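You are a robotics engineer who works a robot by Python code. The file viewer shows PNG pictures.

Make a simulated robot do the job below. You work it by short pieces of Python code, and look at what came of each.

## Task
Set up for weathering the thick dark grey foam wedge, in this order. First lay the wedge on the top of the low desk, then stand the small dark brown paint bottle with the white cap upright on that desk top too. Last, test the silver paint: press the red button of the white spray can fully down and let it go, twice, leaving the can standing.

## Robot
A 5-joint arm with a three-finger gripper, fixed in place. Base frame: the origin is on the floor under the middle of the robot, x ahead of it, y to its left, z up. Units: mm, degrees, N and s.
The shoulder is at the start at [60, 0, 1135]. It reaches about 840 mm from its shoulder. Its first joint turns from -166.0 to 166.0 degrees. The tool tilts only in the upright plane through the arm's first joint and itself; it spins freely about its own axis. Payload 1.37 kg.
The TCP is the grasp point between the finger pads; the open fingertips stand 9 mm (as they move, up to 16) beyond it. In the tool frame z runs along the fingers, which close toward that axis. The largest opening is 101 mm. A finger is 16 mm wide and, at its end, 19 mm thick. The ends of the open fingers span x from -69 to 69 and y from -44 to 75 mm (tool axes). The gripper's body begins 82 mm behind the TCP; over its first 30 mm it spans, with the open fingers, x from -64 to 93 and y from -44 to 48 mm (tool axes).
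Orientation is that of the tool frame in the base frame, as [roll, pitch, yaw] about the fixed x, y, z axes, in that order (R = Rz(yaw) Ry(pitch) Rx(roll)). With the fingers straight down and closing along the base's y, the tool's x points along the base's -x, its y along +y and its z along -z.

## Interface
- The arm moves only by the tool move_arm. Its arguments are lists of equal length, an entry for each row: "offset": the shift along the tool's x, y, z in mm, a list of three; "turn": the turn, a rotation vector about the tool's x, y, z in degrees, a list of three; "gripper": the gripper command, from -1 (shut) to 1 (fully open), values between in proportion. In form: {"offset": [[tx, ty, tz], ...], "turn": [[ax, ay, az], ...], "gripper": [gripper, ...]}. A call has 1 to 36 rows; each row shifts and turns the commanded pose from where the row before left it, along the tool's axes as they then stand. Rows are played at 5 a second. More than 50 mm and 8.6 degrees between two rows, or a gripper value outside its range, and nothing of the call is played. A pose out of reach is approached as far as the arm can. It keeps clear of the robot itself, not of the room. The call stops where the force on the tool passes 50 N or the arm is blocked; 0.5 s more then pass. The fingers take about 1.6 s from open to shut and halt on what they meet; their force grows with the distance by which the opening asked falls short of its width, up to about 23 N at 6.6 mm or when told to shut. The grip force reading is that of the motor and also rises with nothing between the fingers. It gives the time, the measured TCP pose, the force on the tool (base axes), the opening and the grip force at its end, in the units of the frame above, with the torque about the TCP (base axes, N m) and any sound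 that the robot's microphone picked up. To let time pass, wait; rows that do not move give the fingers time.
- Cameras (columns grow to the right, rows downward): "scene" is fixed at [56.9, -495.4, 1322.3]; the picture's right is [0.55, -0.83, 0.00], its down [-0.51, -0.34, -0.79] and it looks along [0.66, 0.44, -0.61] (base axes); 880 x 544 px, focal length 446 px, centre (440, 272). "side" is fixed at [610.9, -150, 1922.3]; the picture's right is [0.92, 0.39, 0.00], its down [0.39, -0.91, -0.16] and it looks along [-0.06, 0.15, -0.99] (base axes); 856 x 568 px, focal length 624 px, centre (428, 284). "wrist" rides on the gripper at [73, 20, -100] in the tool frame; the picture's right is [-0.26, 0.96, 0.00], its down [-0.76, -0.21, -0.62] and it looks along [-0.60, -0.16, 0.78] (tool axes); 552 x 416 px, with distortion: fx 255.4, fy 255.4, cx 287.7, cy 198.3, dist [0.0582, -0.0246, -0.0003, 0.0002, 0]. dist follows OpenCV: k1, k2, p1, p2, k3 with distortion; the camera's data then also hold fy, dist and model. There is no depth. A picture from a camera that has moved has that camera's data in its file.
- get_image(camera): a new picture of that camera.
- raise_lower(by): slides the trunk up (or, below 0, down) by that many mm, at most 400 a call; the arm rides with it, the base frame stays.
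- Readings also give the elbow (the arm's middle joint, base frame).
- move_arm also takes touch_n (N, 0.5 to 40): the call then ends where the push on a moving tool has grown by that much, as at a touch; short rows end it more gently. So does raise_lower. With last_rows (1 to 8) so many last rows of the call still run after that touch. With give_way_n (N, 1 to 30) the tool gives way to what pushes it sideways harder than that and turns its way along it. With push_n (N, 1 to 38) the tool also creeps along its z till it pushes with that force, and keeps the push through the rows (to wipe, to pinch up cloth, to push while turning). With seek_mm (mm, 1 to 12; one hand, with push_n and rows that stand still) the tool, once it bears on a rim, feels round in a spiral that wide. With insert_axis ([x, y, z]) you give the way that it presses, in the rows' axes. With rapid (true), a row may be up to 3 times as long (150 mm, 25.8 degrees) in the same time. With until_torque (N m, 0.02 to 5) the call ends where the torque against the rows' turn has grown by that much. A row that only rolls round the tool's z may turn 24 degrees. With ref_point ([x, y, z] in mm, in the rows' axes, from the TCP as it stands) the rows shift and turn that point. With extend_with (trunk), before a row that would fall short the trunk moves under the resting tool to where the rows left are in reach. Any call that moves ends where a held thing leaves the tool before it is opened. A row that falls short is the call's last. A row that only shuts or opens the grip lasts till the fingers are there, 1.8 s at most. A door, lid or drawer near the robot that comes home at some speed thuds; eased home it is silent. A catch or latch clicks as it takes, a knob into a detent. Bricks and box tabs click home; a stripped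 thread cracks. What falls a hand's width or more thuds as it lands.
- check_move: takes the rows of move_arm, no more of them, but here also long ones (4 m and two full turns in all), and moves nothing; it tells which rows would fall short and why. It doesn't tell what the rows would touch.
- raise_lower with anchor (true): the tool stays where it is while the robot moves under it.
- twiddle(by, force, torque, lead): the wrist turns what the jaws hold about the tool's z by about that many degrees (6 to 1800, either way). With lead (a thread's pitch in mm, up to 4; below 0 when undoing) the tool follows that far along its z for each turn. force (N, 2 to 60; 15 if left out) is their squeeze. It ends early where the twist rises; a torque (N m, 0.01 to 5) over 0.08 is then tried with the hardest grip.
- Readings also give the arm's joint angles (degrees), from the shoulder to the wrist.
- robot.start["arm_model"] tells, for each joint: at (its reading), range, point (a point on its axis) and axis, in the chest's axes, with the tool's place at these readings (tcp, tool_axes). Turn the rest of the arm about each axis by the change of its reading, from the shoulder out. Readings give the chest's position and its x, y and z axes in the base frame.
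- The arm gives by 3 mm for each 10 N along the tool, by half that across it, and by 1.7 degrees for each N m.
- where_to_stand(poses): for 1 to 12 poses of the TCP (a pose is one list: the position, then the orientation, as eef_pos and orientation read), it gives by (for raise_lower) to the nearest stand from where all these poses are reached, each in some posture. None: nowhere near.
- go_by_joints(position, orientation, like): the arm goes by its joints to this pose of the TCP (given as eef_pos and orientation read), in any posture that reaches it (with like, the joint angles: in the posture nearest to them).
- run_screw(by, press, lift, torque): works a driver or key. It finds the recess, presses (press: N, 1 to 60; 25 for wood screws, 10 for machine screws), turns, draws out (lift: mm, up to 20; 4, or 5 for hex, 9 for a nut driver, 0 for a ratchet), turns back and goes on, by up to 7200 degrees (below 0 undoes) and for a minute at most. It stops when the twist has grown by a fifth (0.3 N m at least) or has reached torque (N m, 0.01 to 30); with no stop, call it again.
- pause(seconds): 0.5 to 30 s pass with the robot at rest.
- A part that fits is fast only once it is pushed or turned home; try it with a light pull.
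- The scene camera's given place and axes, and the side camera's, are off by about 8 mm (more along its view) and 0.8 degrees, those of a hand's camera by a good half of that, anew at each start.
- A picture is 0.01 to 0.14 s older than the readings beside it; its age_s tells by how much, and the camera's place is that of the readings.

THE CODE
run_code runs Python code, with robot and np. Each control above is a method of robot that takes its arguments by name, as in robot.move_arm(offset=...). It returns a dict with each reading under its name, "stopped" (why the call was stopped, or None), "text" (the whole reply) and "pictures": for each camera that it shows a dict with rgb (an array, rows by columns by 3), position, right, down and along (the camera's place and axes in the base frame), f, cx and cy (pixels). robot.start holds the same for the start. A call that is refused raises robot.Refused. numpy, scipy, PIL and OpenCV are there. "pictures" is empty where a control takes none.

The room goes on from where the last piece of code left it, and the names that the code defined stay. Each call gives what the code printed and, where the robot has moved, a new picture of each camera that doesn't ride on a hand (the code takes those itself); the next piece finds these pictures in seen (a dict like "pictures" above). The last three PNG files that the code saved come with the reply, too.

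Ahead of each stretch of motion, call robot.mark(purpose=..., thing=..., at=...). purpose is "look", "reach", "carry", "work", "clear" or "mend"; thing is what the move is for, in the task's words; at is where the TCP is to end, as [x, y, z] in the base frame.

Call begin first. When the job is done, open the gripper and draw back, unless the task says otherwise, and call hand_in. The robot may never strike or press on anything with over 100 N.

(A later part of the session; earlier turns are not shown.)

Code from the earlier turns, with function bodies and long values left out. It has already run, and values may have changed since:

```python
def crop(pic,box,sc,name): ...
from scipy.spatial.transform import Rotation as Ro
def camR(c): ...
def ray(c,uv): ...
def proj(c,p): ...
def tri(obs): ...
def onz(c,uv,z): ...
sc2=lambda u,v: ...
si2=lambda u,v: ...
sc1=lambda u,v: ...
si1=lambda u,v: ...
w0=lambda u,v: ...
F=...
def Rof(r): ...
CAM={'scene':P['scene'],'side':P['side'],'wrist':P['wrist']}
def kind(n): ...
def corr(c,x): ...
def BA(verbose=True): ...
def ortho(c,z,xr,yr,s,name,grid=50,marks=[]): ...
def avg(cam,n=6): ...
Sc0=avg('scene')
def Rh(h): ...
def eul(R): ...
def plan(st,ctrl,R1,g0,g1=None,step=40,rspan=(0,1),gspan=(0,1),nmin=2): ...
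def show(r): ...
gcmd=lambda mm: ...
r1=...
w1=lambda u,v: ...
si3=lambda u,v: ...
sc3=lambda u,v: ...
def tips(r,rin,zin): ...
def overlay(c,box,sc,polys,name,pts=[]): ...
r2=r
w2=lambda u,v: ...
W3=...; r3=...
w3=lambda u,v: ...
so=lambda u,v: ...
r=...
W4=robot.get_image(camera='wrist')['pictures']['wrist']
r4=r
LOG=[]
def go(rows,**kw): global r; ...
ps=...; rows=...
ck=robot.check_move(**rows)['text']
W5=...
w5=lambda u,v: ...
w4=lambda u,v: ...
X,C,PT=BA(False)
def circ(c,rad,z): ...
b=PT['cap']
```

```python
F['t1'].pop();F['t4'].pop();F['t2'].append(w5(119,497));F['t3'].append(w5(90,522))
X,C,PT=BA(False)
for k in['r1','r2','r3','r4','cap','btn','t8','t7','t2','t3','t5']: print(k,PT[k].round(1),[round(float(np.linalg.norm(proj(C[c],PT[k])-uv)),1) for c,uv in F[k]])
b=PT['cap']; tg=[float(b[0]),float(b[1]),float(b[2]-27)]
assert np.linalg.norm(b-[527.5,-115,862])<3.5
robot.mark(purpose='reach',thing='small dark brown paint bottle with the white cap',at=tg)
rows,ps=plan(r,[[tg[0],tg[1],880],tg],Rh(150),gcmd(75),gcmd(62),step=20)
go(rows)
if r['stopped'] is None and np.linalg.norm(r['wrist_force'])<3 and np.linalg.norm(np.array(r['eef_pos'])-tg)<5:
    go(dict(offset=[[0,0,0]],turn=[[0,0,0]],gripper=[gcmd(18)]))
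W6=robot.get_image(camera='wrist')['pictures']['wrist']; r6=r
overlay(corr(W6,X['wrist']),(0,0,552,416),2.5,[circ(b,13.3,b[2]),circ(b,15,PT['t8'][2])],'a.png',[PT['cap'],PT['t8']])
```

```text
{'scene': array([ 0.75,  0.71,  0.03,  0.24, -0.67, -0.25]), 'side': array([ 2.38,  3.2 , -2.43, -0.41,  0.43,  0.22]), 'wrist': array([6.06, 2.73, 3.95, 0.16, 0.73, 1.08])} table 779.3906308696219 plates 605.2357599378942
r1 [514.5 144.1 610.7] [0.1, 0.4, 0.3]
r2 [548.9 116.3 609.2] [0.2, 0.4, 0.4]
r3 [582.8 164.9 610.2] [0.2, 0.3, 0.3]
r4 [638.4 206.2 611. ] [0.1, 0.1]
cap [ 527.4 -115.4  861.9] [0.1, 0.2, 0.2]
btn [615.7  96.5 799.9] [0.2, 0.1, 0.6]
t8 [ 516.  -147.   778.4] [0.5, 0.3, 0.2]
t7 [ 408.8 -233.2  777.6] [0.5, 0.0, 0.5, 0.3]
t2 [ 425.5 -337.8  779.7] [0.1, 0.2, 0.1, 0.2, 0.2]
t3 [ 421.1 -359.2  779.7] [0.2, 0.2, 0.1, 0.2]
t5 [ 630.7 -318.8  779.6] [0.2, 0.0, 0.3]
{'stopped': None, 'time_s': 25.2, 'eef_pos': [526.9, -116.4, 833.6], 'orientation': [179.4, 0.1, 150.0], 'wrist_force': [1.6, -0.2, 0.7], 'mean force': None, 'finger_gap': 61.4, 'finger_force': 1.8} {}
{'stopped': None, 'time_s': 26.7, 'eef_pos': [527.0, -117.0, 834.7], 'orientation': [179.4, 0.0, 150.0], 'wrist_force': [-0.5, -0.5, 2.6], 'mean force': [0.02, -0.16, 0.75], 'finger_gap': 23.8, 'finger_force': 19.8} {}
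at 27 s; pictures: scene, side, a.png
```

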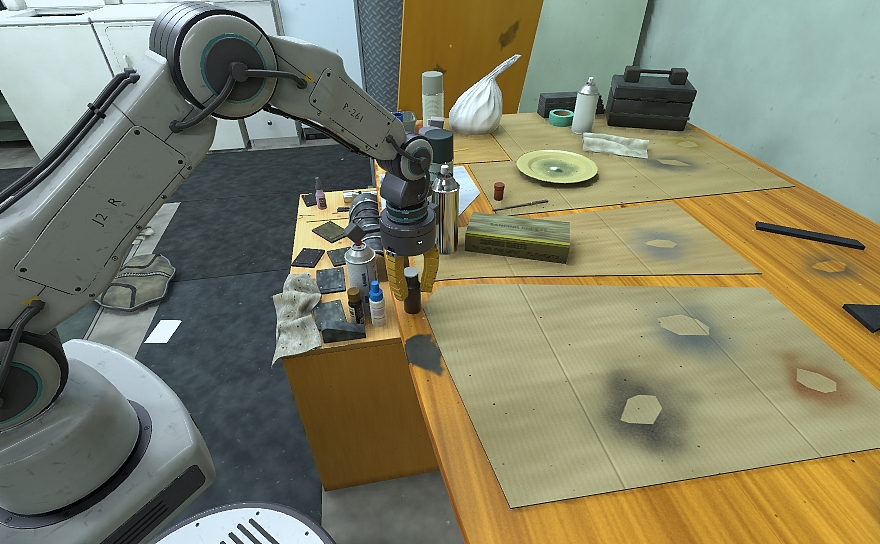

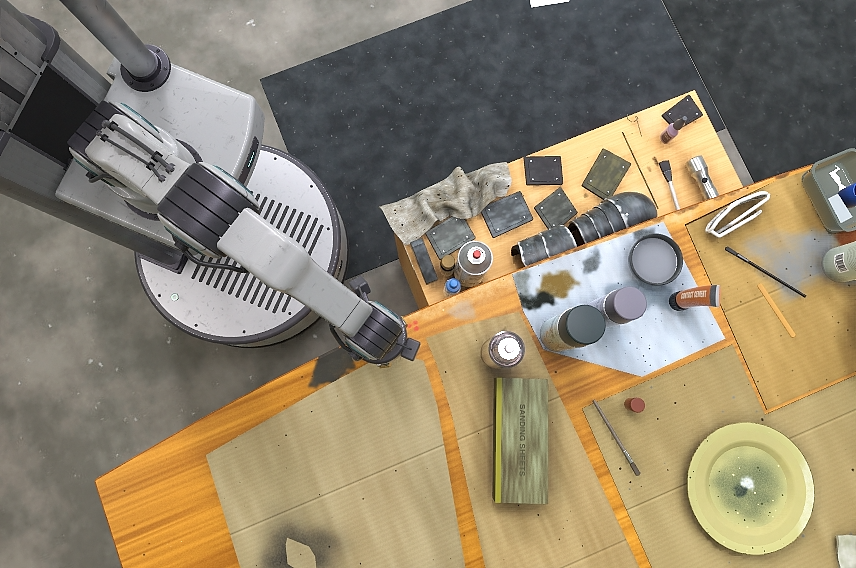

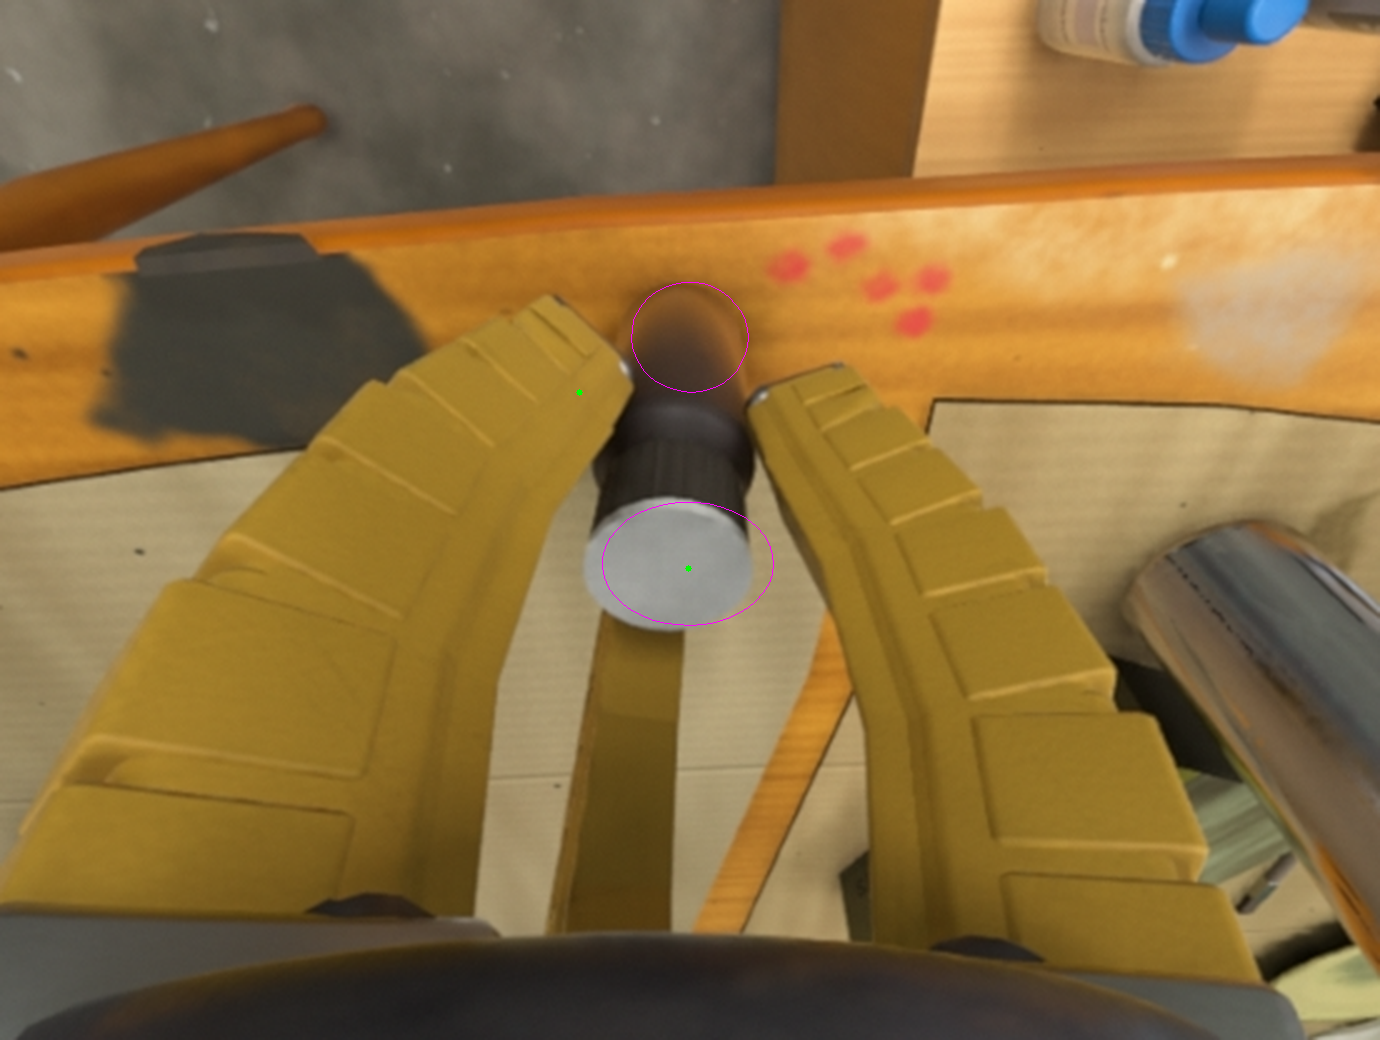

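```python
robot.mark(purpose='carry',thing='small dark brown paint bottle with the white cap',at=[601,195,659])
rows,ps=plan(r,[[527,-117,875],[530,40,880],[570,200,845],[601,197,780],[601,195,682]],Rh(150),gcmd(18),step=36)
ck=robot.check_move(**rows)['text']; print(ck,len(ps)); print(np.c_[ps,np.linalg.norm(ps[:,:2]-PT['btn'][:2],axis=1)].round())
if 'every row' in ck:
    go(rows)
    W7=robot.get_image(camera='wrist')['pictures']['wrist']; r7=r
    overlay(corr(W7,X['wrist']),(0,0,552,416),2.5,[circ([601,195],15,602)],'a.png',[PT['r3'],PT['r4'],PT['r2'],PT['r1']])
    ortho(corr(W7,X['wrist']),604,(540,680),(130,260),8,'b.png',grid=20)
```

```text
every row is in reach 17
[[ 527. -116.  842.  231.]
 [ 527. -106.  860.  221.]
 [ 528.  -74.  874.  192.]
 [ 529.  -38.  877.  161.]
 [ 530.   -3.  878.  131.]
 [ 534.   32.  876.  104.]
 [ 539.   67.  872.   82.]
 [ 546.  101.  866.   70.]
 [ 554.  135.  859.   73.]
 [ 564.  167.  848.   87.]
 [ 577.  193.  829.  104.]
 [ 591.  198.  798.  104.]
 [ 597.  197.  763.  102.]
 [ 600.  196.  728.  101.]
 [ 601.  195.  702.  100.]
 [ 601.  195.  687.  100.]
 [ 601.  195.  682.  100.]]
{'stopped': None, 'time_s': 30.7, 'eef_pos': [600.0, 189.5, 672.1], 'orientation': [-179.7, -0.6, 149.8], 'wrist_force': [-0.2, -0.8, -0.7], 'mean force': None, 'finger_gap': 21.9, 'finger_force': 21.4} {}
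at 31 s; pictures: scene, side, a.png, b.png
```

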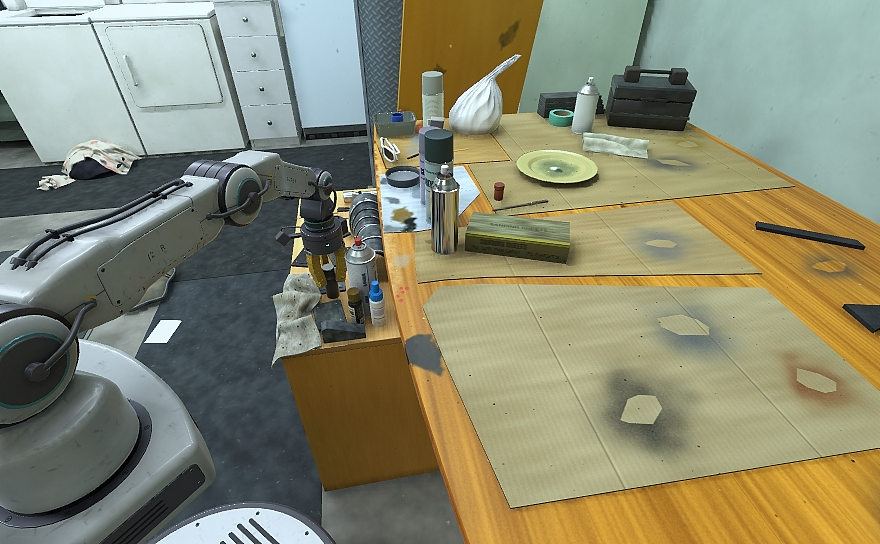

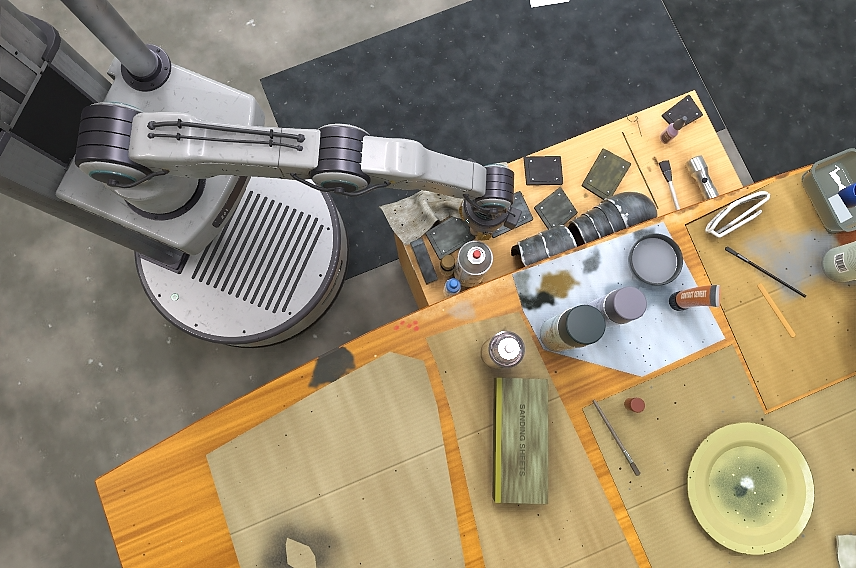

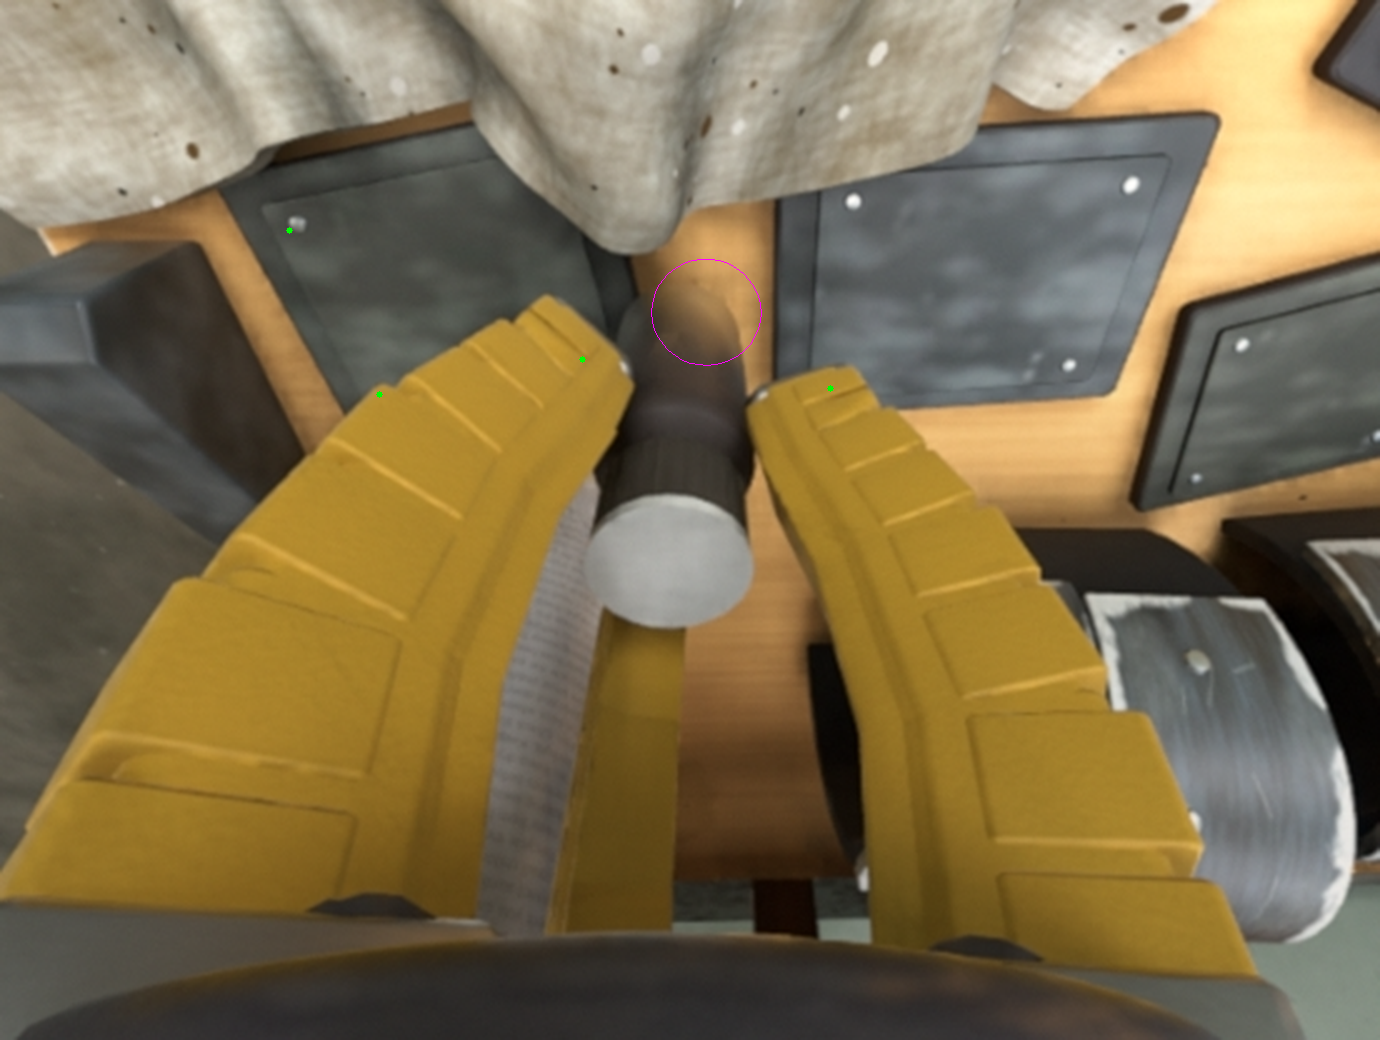

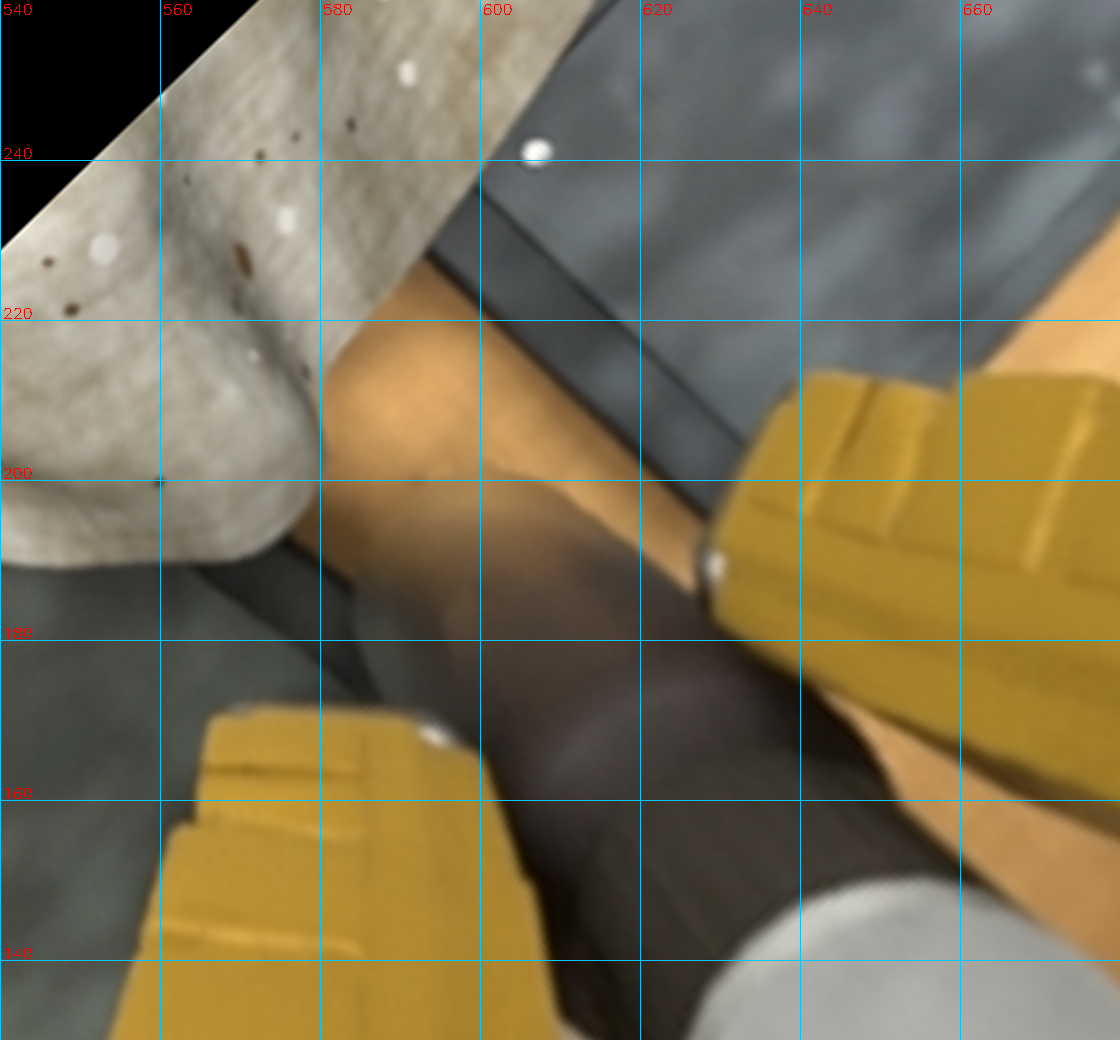

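```python
c7=corr(W7,X['wrist'])
cap=onz(c7,np.array([668,563])/2.5,r7['eef_pos'][2]+27);print(cap)
im=dict(c7); im['rgb']=np.clip((c7['rgb']/255.)**.75*255,0,255).astype('uint8')
overlay(im,(230,80,330,190),10,[circ([597,189.5],15,615),circ([602,194.5],15,602)],'a.png')
overlay(corr(seen['scene'],X['scene']),(300,245,360,320),13,[circ([597,189.5],15,615),circ(cap,13,cap[2])],'b.png')
# reconstruct the commanded pose, if rows build on it
st=lambda p,o:{'eef_pos':p,'orientation':o}
old=[(plan(st([360.3,284.4,917.9],[179.9,.2,180]),[[415,-50,935],[484,-363,925],[484,-363,875]],Rh(31),1,rspan=(0,.95),step=45)[0],r1),
(plan(r1,[[491.5,-361.4,850],[491.5,-361.4,806]],None,1,step=20)[0],r2),
(plan(r2,[[490,-363,885],[425,-130,905],[470,75,860],[510,75,790],[510,75,725]],Rh(135),1,rspan=(.08,.8),step=42)[0],r3),
(plan(r3,[[512,75,690],[512,75,640]],None,1,step=22)[0],st([510,74,641.1],[-179.7,-.6,134.8]))]
def play(p,R,rows):
    for o,t in zip(rows['offset'],rows['turn']): p=p+R@np.array(o); R=R@Ro.from_rotvec(t,degrees=True).as_matrix()
    return p,R
pc=np.array([360.3,284.4,917.9]);Rc=Rof(st(0,[179.9,.2,180]))
for rows,rr in old: pc,Rc=play(pc,Rc,rows); print(pc.round(1),eul(Rc),(rr['eef_pos']-pc).round(1),rr['orientation'])
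pc=np.array(r4['eef_pos'])
for _,rows,rr in LOG: pc,Rc=play(pc,Rc,rows); print(pc.round(1),eul(Rc),(rr['eef_pos']-pc).round(1),rr['orientation'])
print(r['text'])
```

```text
[597.71335526 190.33949752 699.1       ]
[ 484. -363.  875.] [180.0, 0.0, 31.0] [ 2.3  1.9 -0.1] [-179.4, -0.5, 31.1]
[ 489.1 -364.2  806.1] [180.0, 0.0, 31.0] [ 1.5  1.5 -2.1] [-179.9, -0.7, 31.1]
[508.5  72.8 723.5] [-179.3, -0.07, 134.9] [ 0.9  1.  -2.1] [-179.7, -0.6, 134.8]
[511.2  73.1 642.1] [-179.3, -0.07, 134.9] [-1.2  0.9 -1. ] [-179.7, -0.6, 134.8]
[514.3  74.2 625.2] [-179.3, -0.07, 134.9] [-1.4  0.1 -0.3] [-179.4, -0.9, 134.8]
[ 526.3 -111.4  897.6] [-179.68, 0.77, 150.1] [ 0.1  0.7 -0.3] [179.4, 0.1, 150.3]
[ 527.5 -117.3  835.2] [-179.09, 0.68, 149.8] [-0.6  0.9 -1.6] [179.4, 0.1, 150.0]
[ 527.5 -117.3  835.2] [-179.09, 0.68, 149.8] [-0.5  0.3 -0.5] [179.4, 0.0, 150.0]
[602.1 189.9 673.4] [-178.49, 0.68, 149.8] [-2.1 -0.4 -1.3] [-179.7, -0.6, 149.8]
time_s: 30.7
eef_pos: [600.0, 189.5, 672.1]
orientation: [-179.7, -0.6, 149.8]
wrist_force: [-0.2, -0.8, -0.7]
moment: [0.02, 0.01, 0.01]
finger_gap: 21.9
finger_force: 21.4
joint angles: [-19.6, 85.7, 0.0, 35.0, 0.0, 60.5, 49.8]
elbow: [380.0, 114.8, 1006.2]
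joints allow a turn about the tool's z of: [0.0, 0.0]
trunk travel left (down, up): [-414.0, 176.0]
chest position: [-8.4, -6.5, 1016.5]
chest axes: [[1.0, -0.0001, 0.0077], [0.0, 1.0, 0.0068], [-0.0077, -0.0068, 0.9999]]
at 31 s; pictures: a.png, b.png
```

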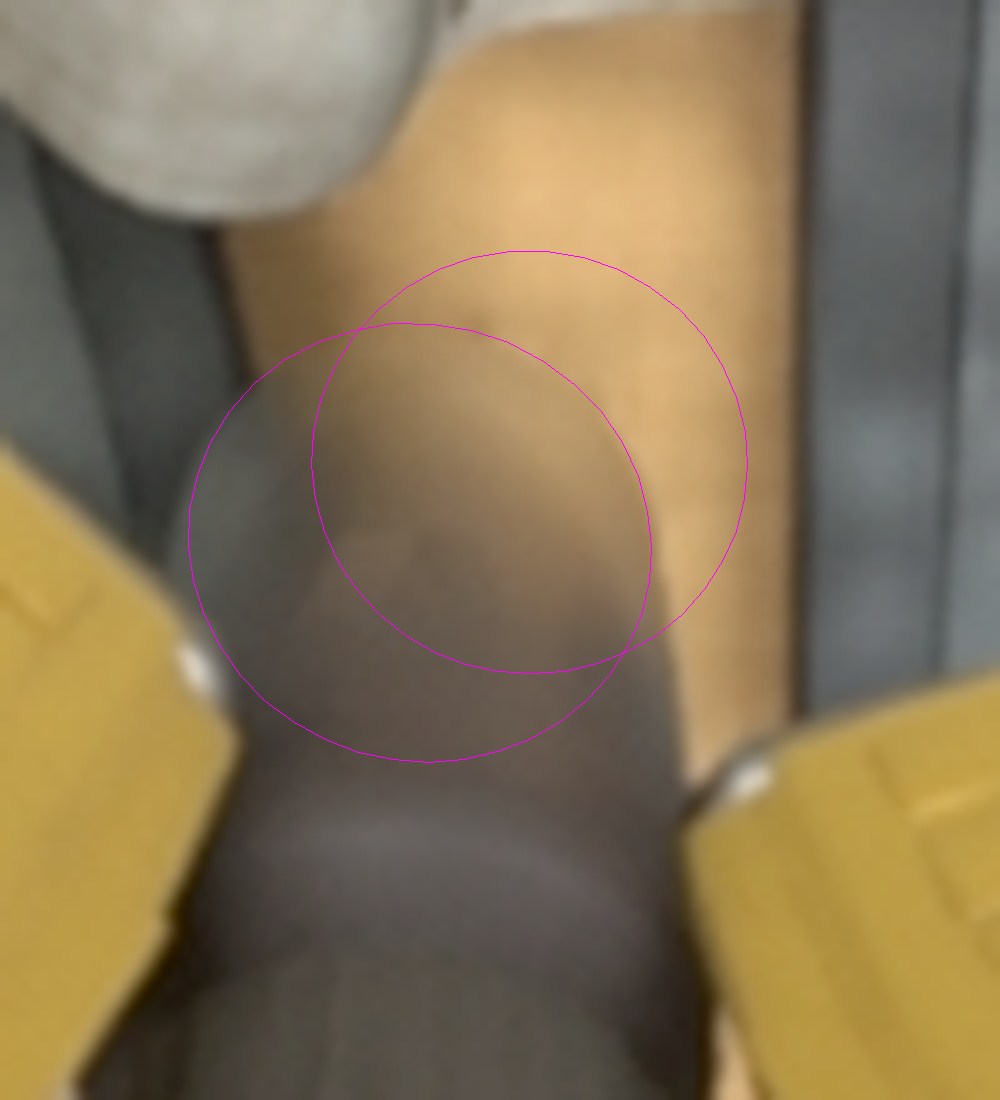

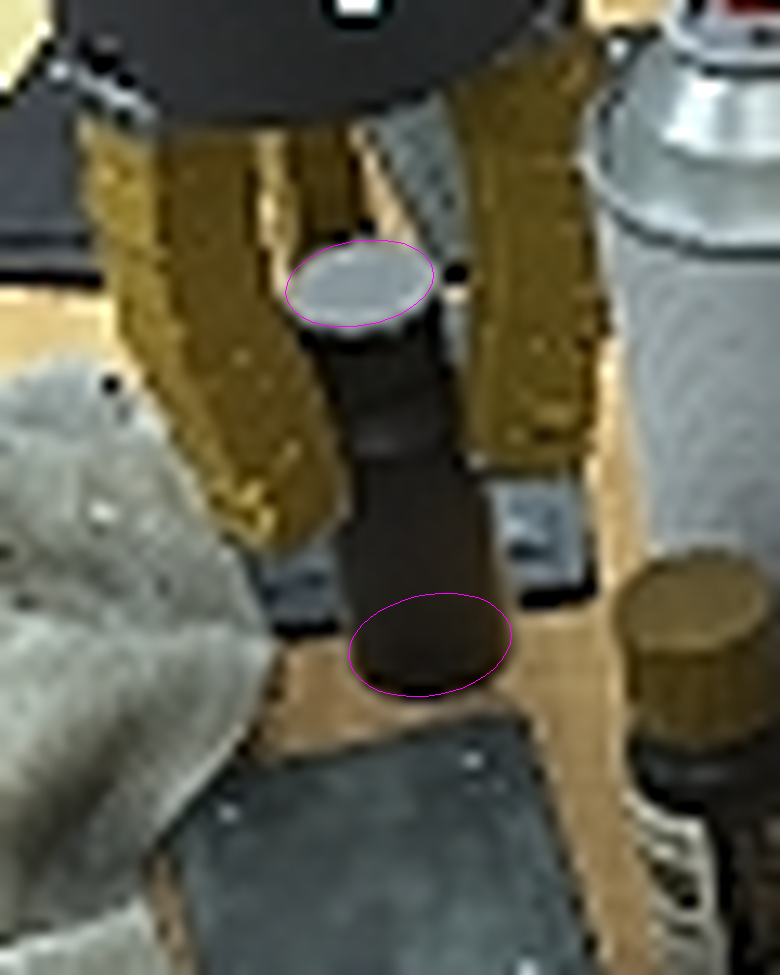

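```python
def cst(): return {'eef_pos':pc,'orientation':Ro.from_matrix(Rc).as_euler('xyz',degrees=True)}
def go2(rows,**kw):
    global pc,Rc
    go(rows,**kw); p1,Rc=play(pc,Rc,rows)
    if r['stopped']:
        d=(p1-pc)/np.linalg.norm(p1-pc); pc=pc+d*(d@(r['eef_pos']-pc))
    else: pc=p1
    print('cmd',pc.round(1))
robot.mark(purpose='carry',thing='small dark brown paint bottle with the white cap',at=[605,194.5,658])
rows,ps=plan(cst(),[[606,194.7,668.5]],None,gcmd(18),step=8)
go2(rows)
e=(r['eef_pos'][0]+r['eef_pos'][1]-799.5)/2**.5; print('across the gap',e)
if abs(e)<1.6:
    d=Rc.T@np.array([0,0,-18.])
    go2(dict(offset=[(d/9).tolist()]*9,turn=[[0,0,0]]*9,gripper=[gcmd(18)]*9),touch_n=2.5)
W8=robot.get_image(camera='wrist')['pictures']['wrist']; r8=r
overlay(corr(W8,X['wrist']),(180,50,380,270),5,[circ([602,194.5],15,602)],'a.png')
```

```text
{'stopped': None, 'time_s': 31.5, 'eef_pos': [602.5, 194.2, 669.6], 'orientation': [-179.4, -0.9, 149.8], 'wrist_force': [-0.2, 0.7, -0.4], 'mean force': None, 'finger_gap': 21.9, 'finger_force': 21.9} {}
cmd [606.  194.7 668.5]
across the gap -1.9798989873223007
at 32 s; pictures: scene, side, a.png
```

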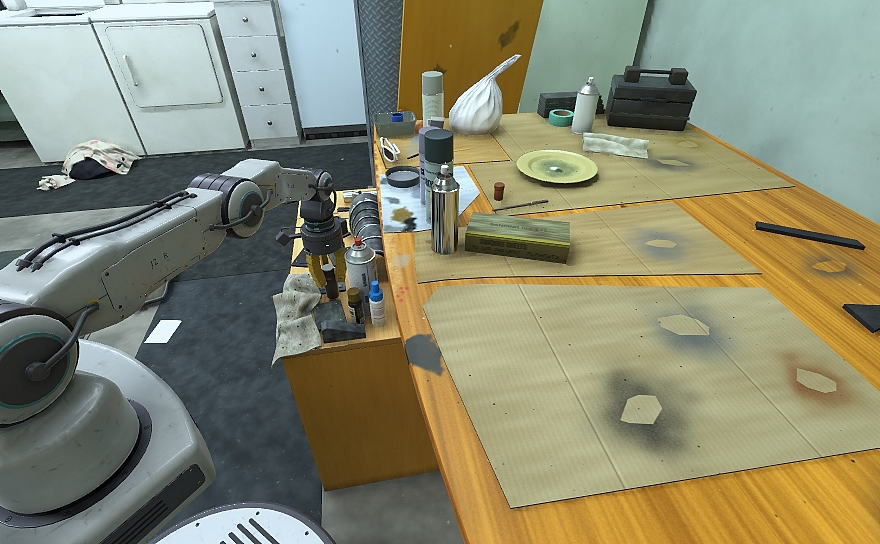

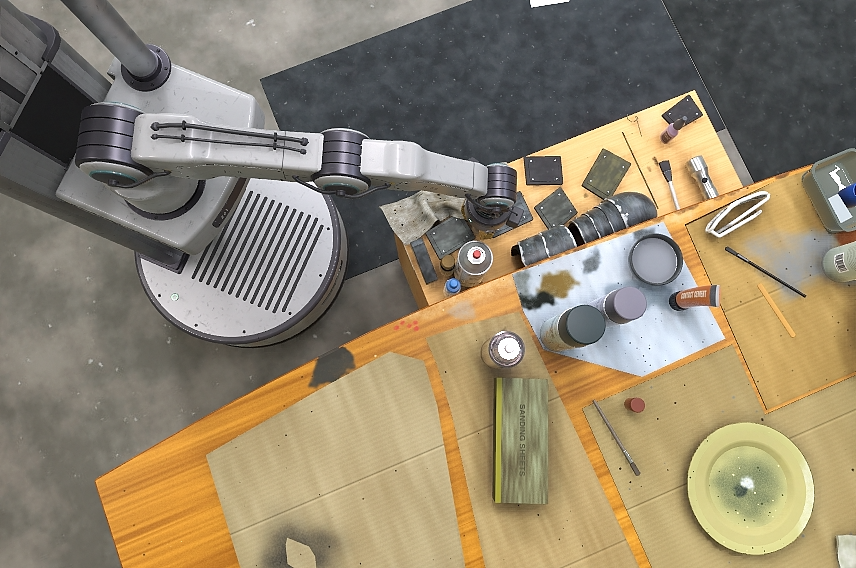

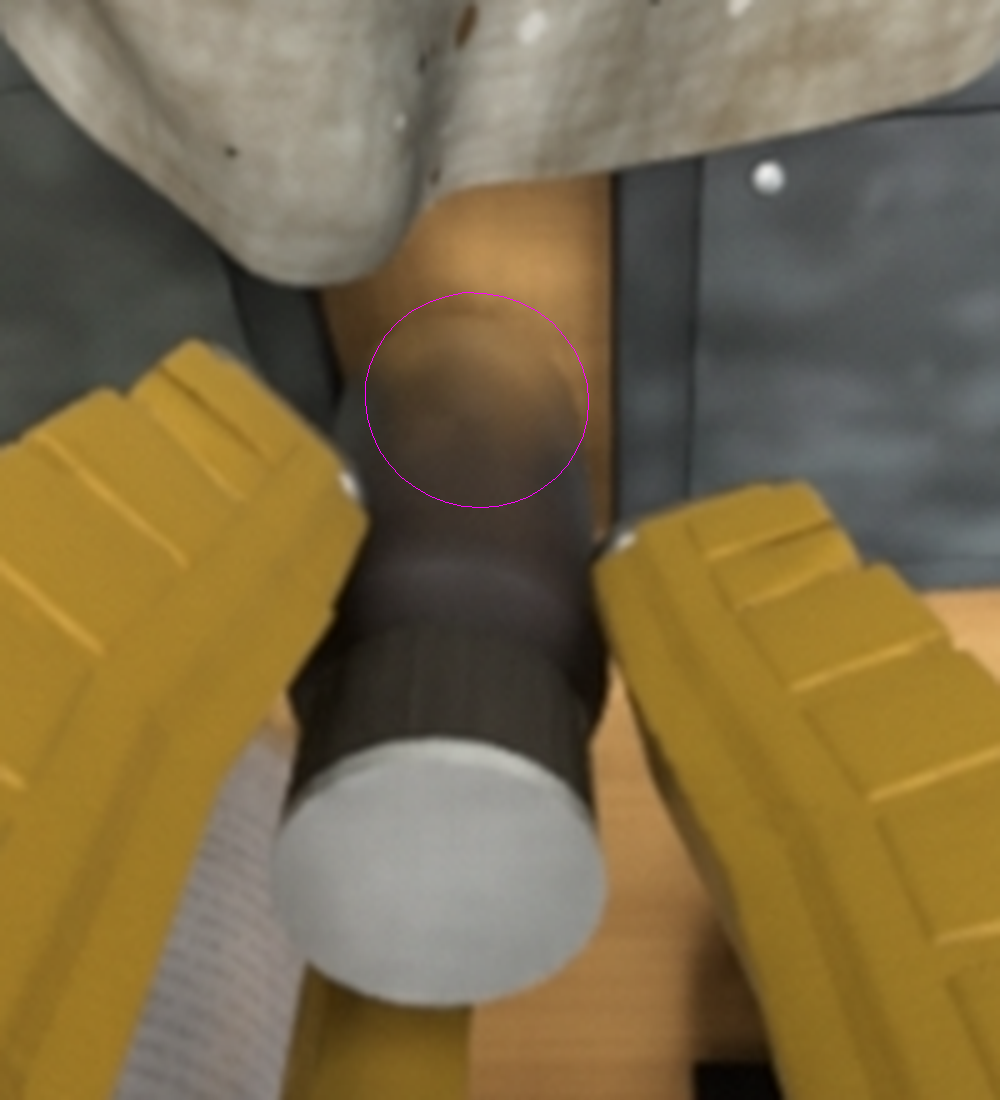

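```python
offs=[(Rc.T@np.array([0,.9 if i<2 else 0,-2.])).tolist() for i in range(10)]
go2(dict(offset=offs,turn=[[0,0,0]]*10,gripper=[gcmd(18)]*10),touch_n=2.5)
W8=robot.get_image(camera='wrist')['pictures']['wrist']; r8=r
overlay(corr(W8,X['wrist']),(180,50,380,270),5,[],'a.png')
crop(robot.get_image(camera='scene')['pictures']['scene'],(300,245,360,320),13,'b.png')
```

```text
{'stopped': "stopped in row 7: the force on the tool changed by as much as was asked; the commanded pose now lies on the row's line, as far along as the tool got", 'time_s': 33.4, 'eef_pos': [602.4, 197.9, 658.7], 'orientation': [-179.4, -0.7, 149.7], 'wrist_force': [0.7, -0.2, 0.6], 'mean force': None, 'finger_gap': 22.5, 'finger_force': 22.6} {}
cmd [606.  195.6 658.5]
at 33 s; pictures: scene, side, a.png, b.png
```

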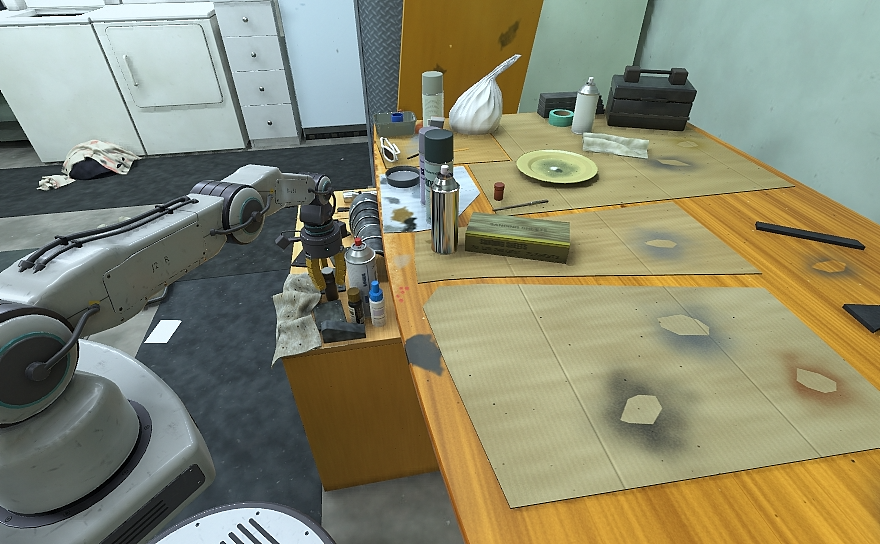

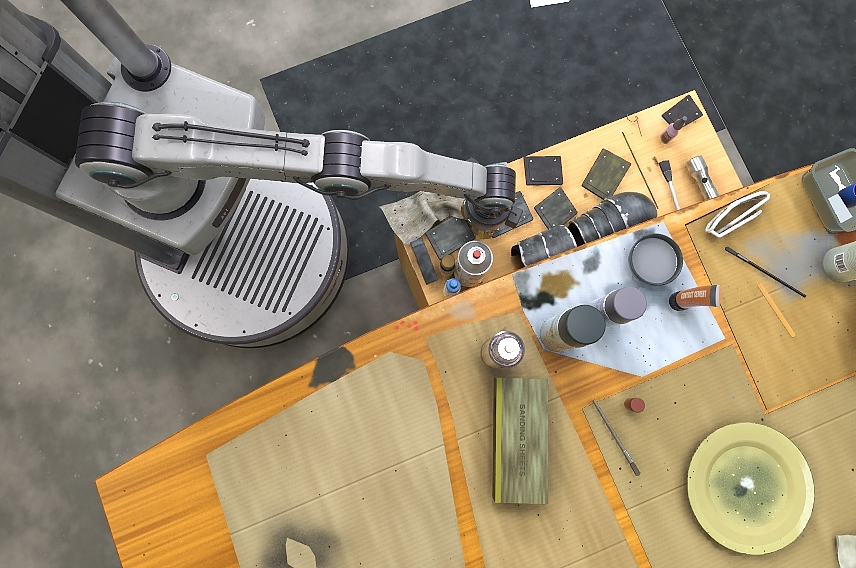

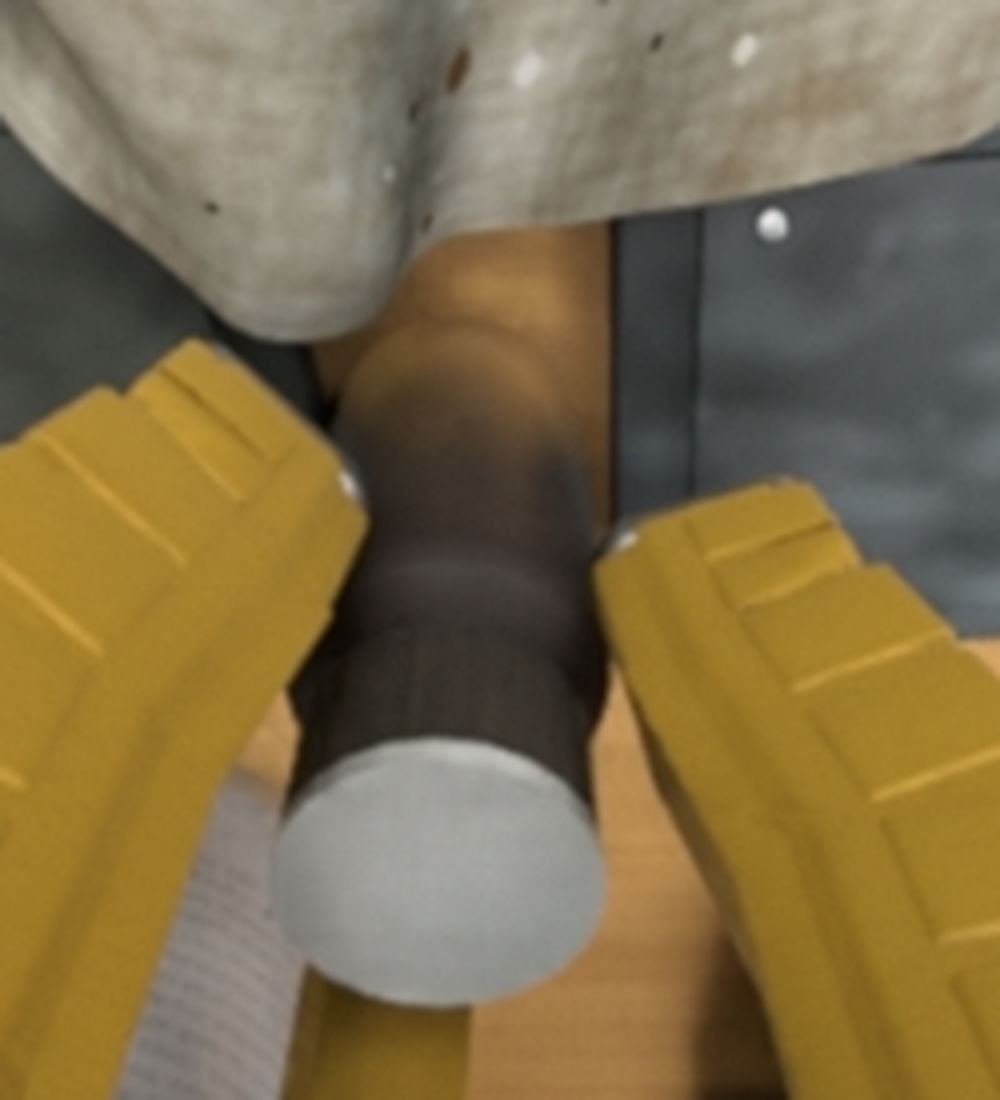

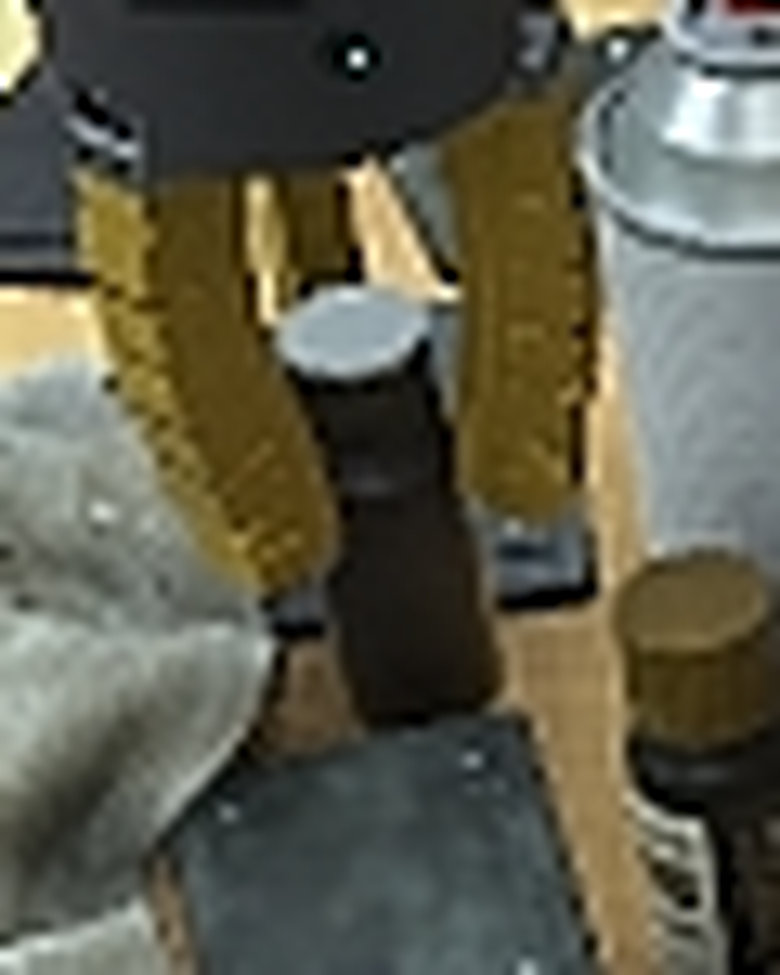

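```python
pc=np.array([606,196.5,658.6])
robot.mark(purpose='clear',thing='small dark brown paint bottle with the white cap',at=[603,197,659])
go2(dict(offset=[[0,0,0]],turn=[[0,0,0]],gripper=[gcmd(50)]))
bt=PT['btn']
robot.mark(purpose='reach',thing='red button of the white spray can',at=[float(bt[0]),float(bt[1]),float(bt[2]+12)])
rows,ps=plan(cst(),[[604,198,740],[604,198,830],[612,140,875],[bt[0],bt[1],868],[bt[0],bt[1],838]],Rh(150),gcmd(50),-1,step=32,gspan=(.3,.7),rspan=(.3,.9))
ck=robot.check_move(**rows)['text']; print(ck,len(ps)); print(np.c_[ps,np.linalg.norm(ps[:,:2]-bt[:2],axis=1),np.array(rows['gripper'])*50+50].round())
if 'every row' in ck and r['finger_gap']>44:
    go2(rows)
    W9=avg('wrist',3); r9=r; Sc9=avg('scene',6)
    overlay(corr(W9,X['wrist']),(150,30,400,280),4.5,[circ(bt,6.6,bt[2])],'a.png')
    overlay(corr(Sc9,X['scene']),(320,190,395,270),13,[circ(bt,6.6,bt[2])],'b.png',[r['eef_pos']])
```

```text
{'stopped': None, 'time_s': 34.3, 'eef_pos': [602.3, 198.1, 658.5], 'orientation': [-179.5, -0.6, 149.7], 'wrist_force': [0.2, -0.6, -0.1], 'mean force': [-0.13, -0.2, 0.03], 'finger_gap': 48.8, 'finger_force': 3.3} {}
cmd [606.  196.5 658.6]
every row is in reach 13
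[[606. 197. 665. 101.  50.]
 [605. 197. 683. 101.  50.]
 [605. 197. 713. 101.  50.]
 [604. 198. 743. 102.  50.]
 [604. 198. 773. 102.  40.]
 [604. 197. 803. 101.  28.]
 [605. 187. 831.  92.  15.]
 [608. 168. 853.  72.   3.]
 [611. 142. 868.  46.   0.]
 [614. 113. 870.  16.   0.]
 [615.  99. 855.   2.   0.]
 [616.  97. 842.   0.   0.]
 [616.  97. 838.   0.   0.]]
{'stopped': None, 'time_s': 37.5, 'eef_pos': [616.6, 94.7, 835.6], 'orientation': [-179.7, -0.8, 149.8], 'wrist_force': [-0.2, -0.1, 0.0], 'mean force': None, 'finger_gap': 0.1, 'finger_force': 20.0} {}
cmd [615.7  96.5 838. ]
at 38 s; pictures: scene, side, a.png, b.png
```

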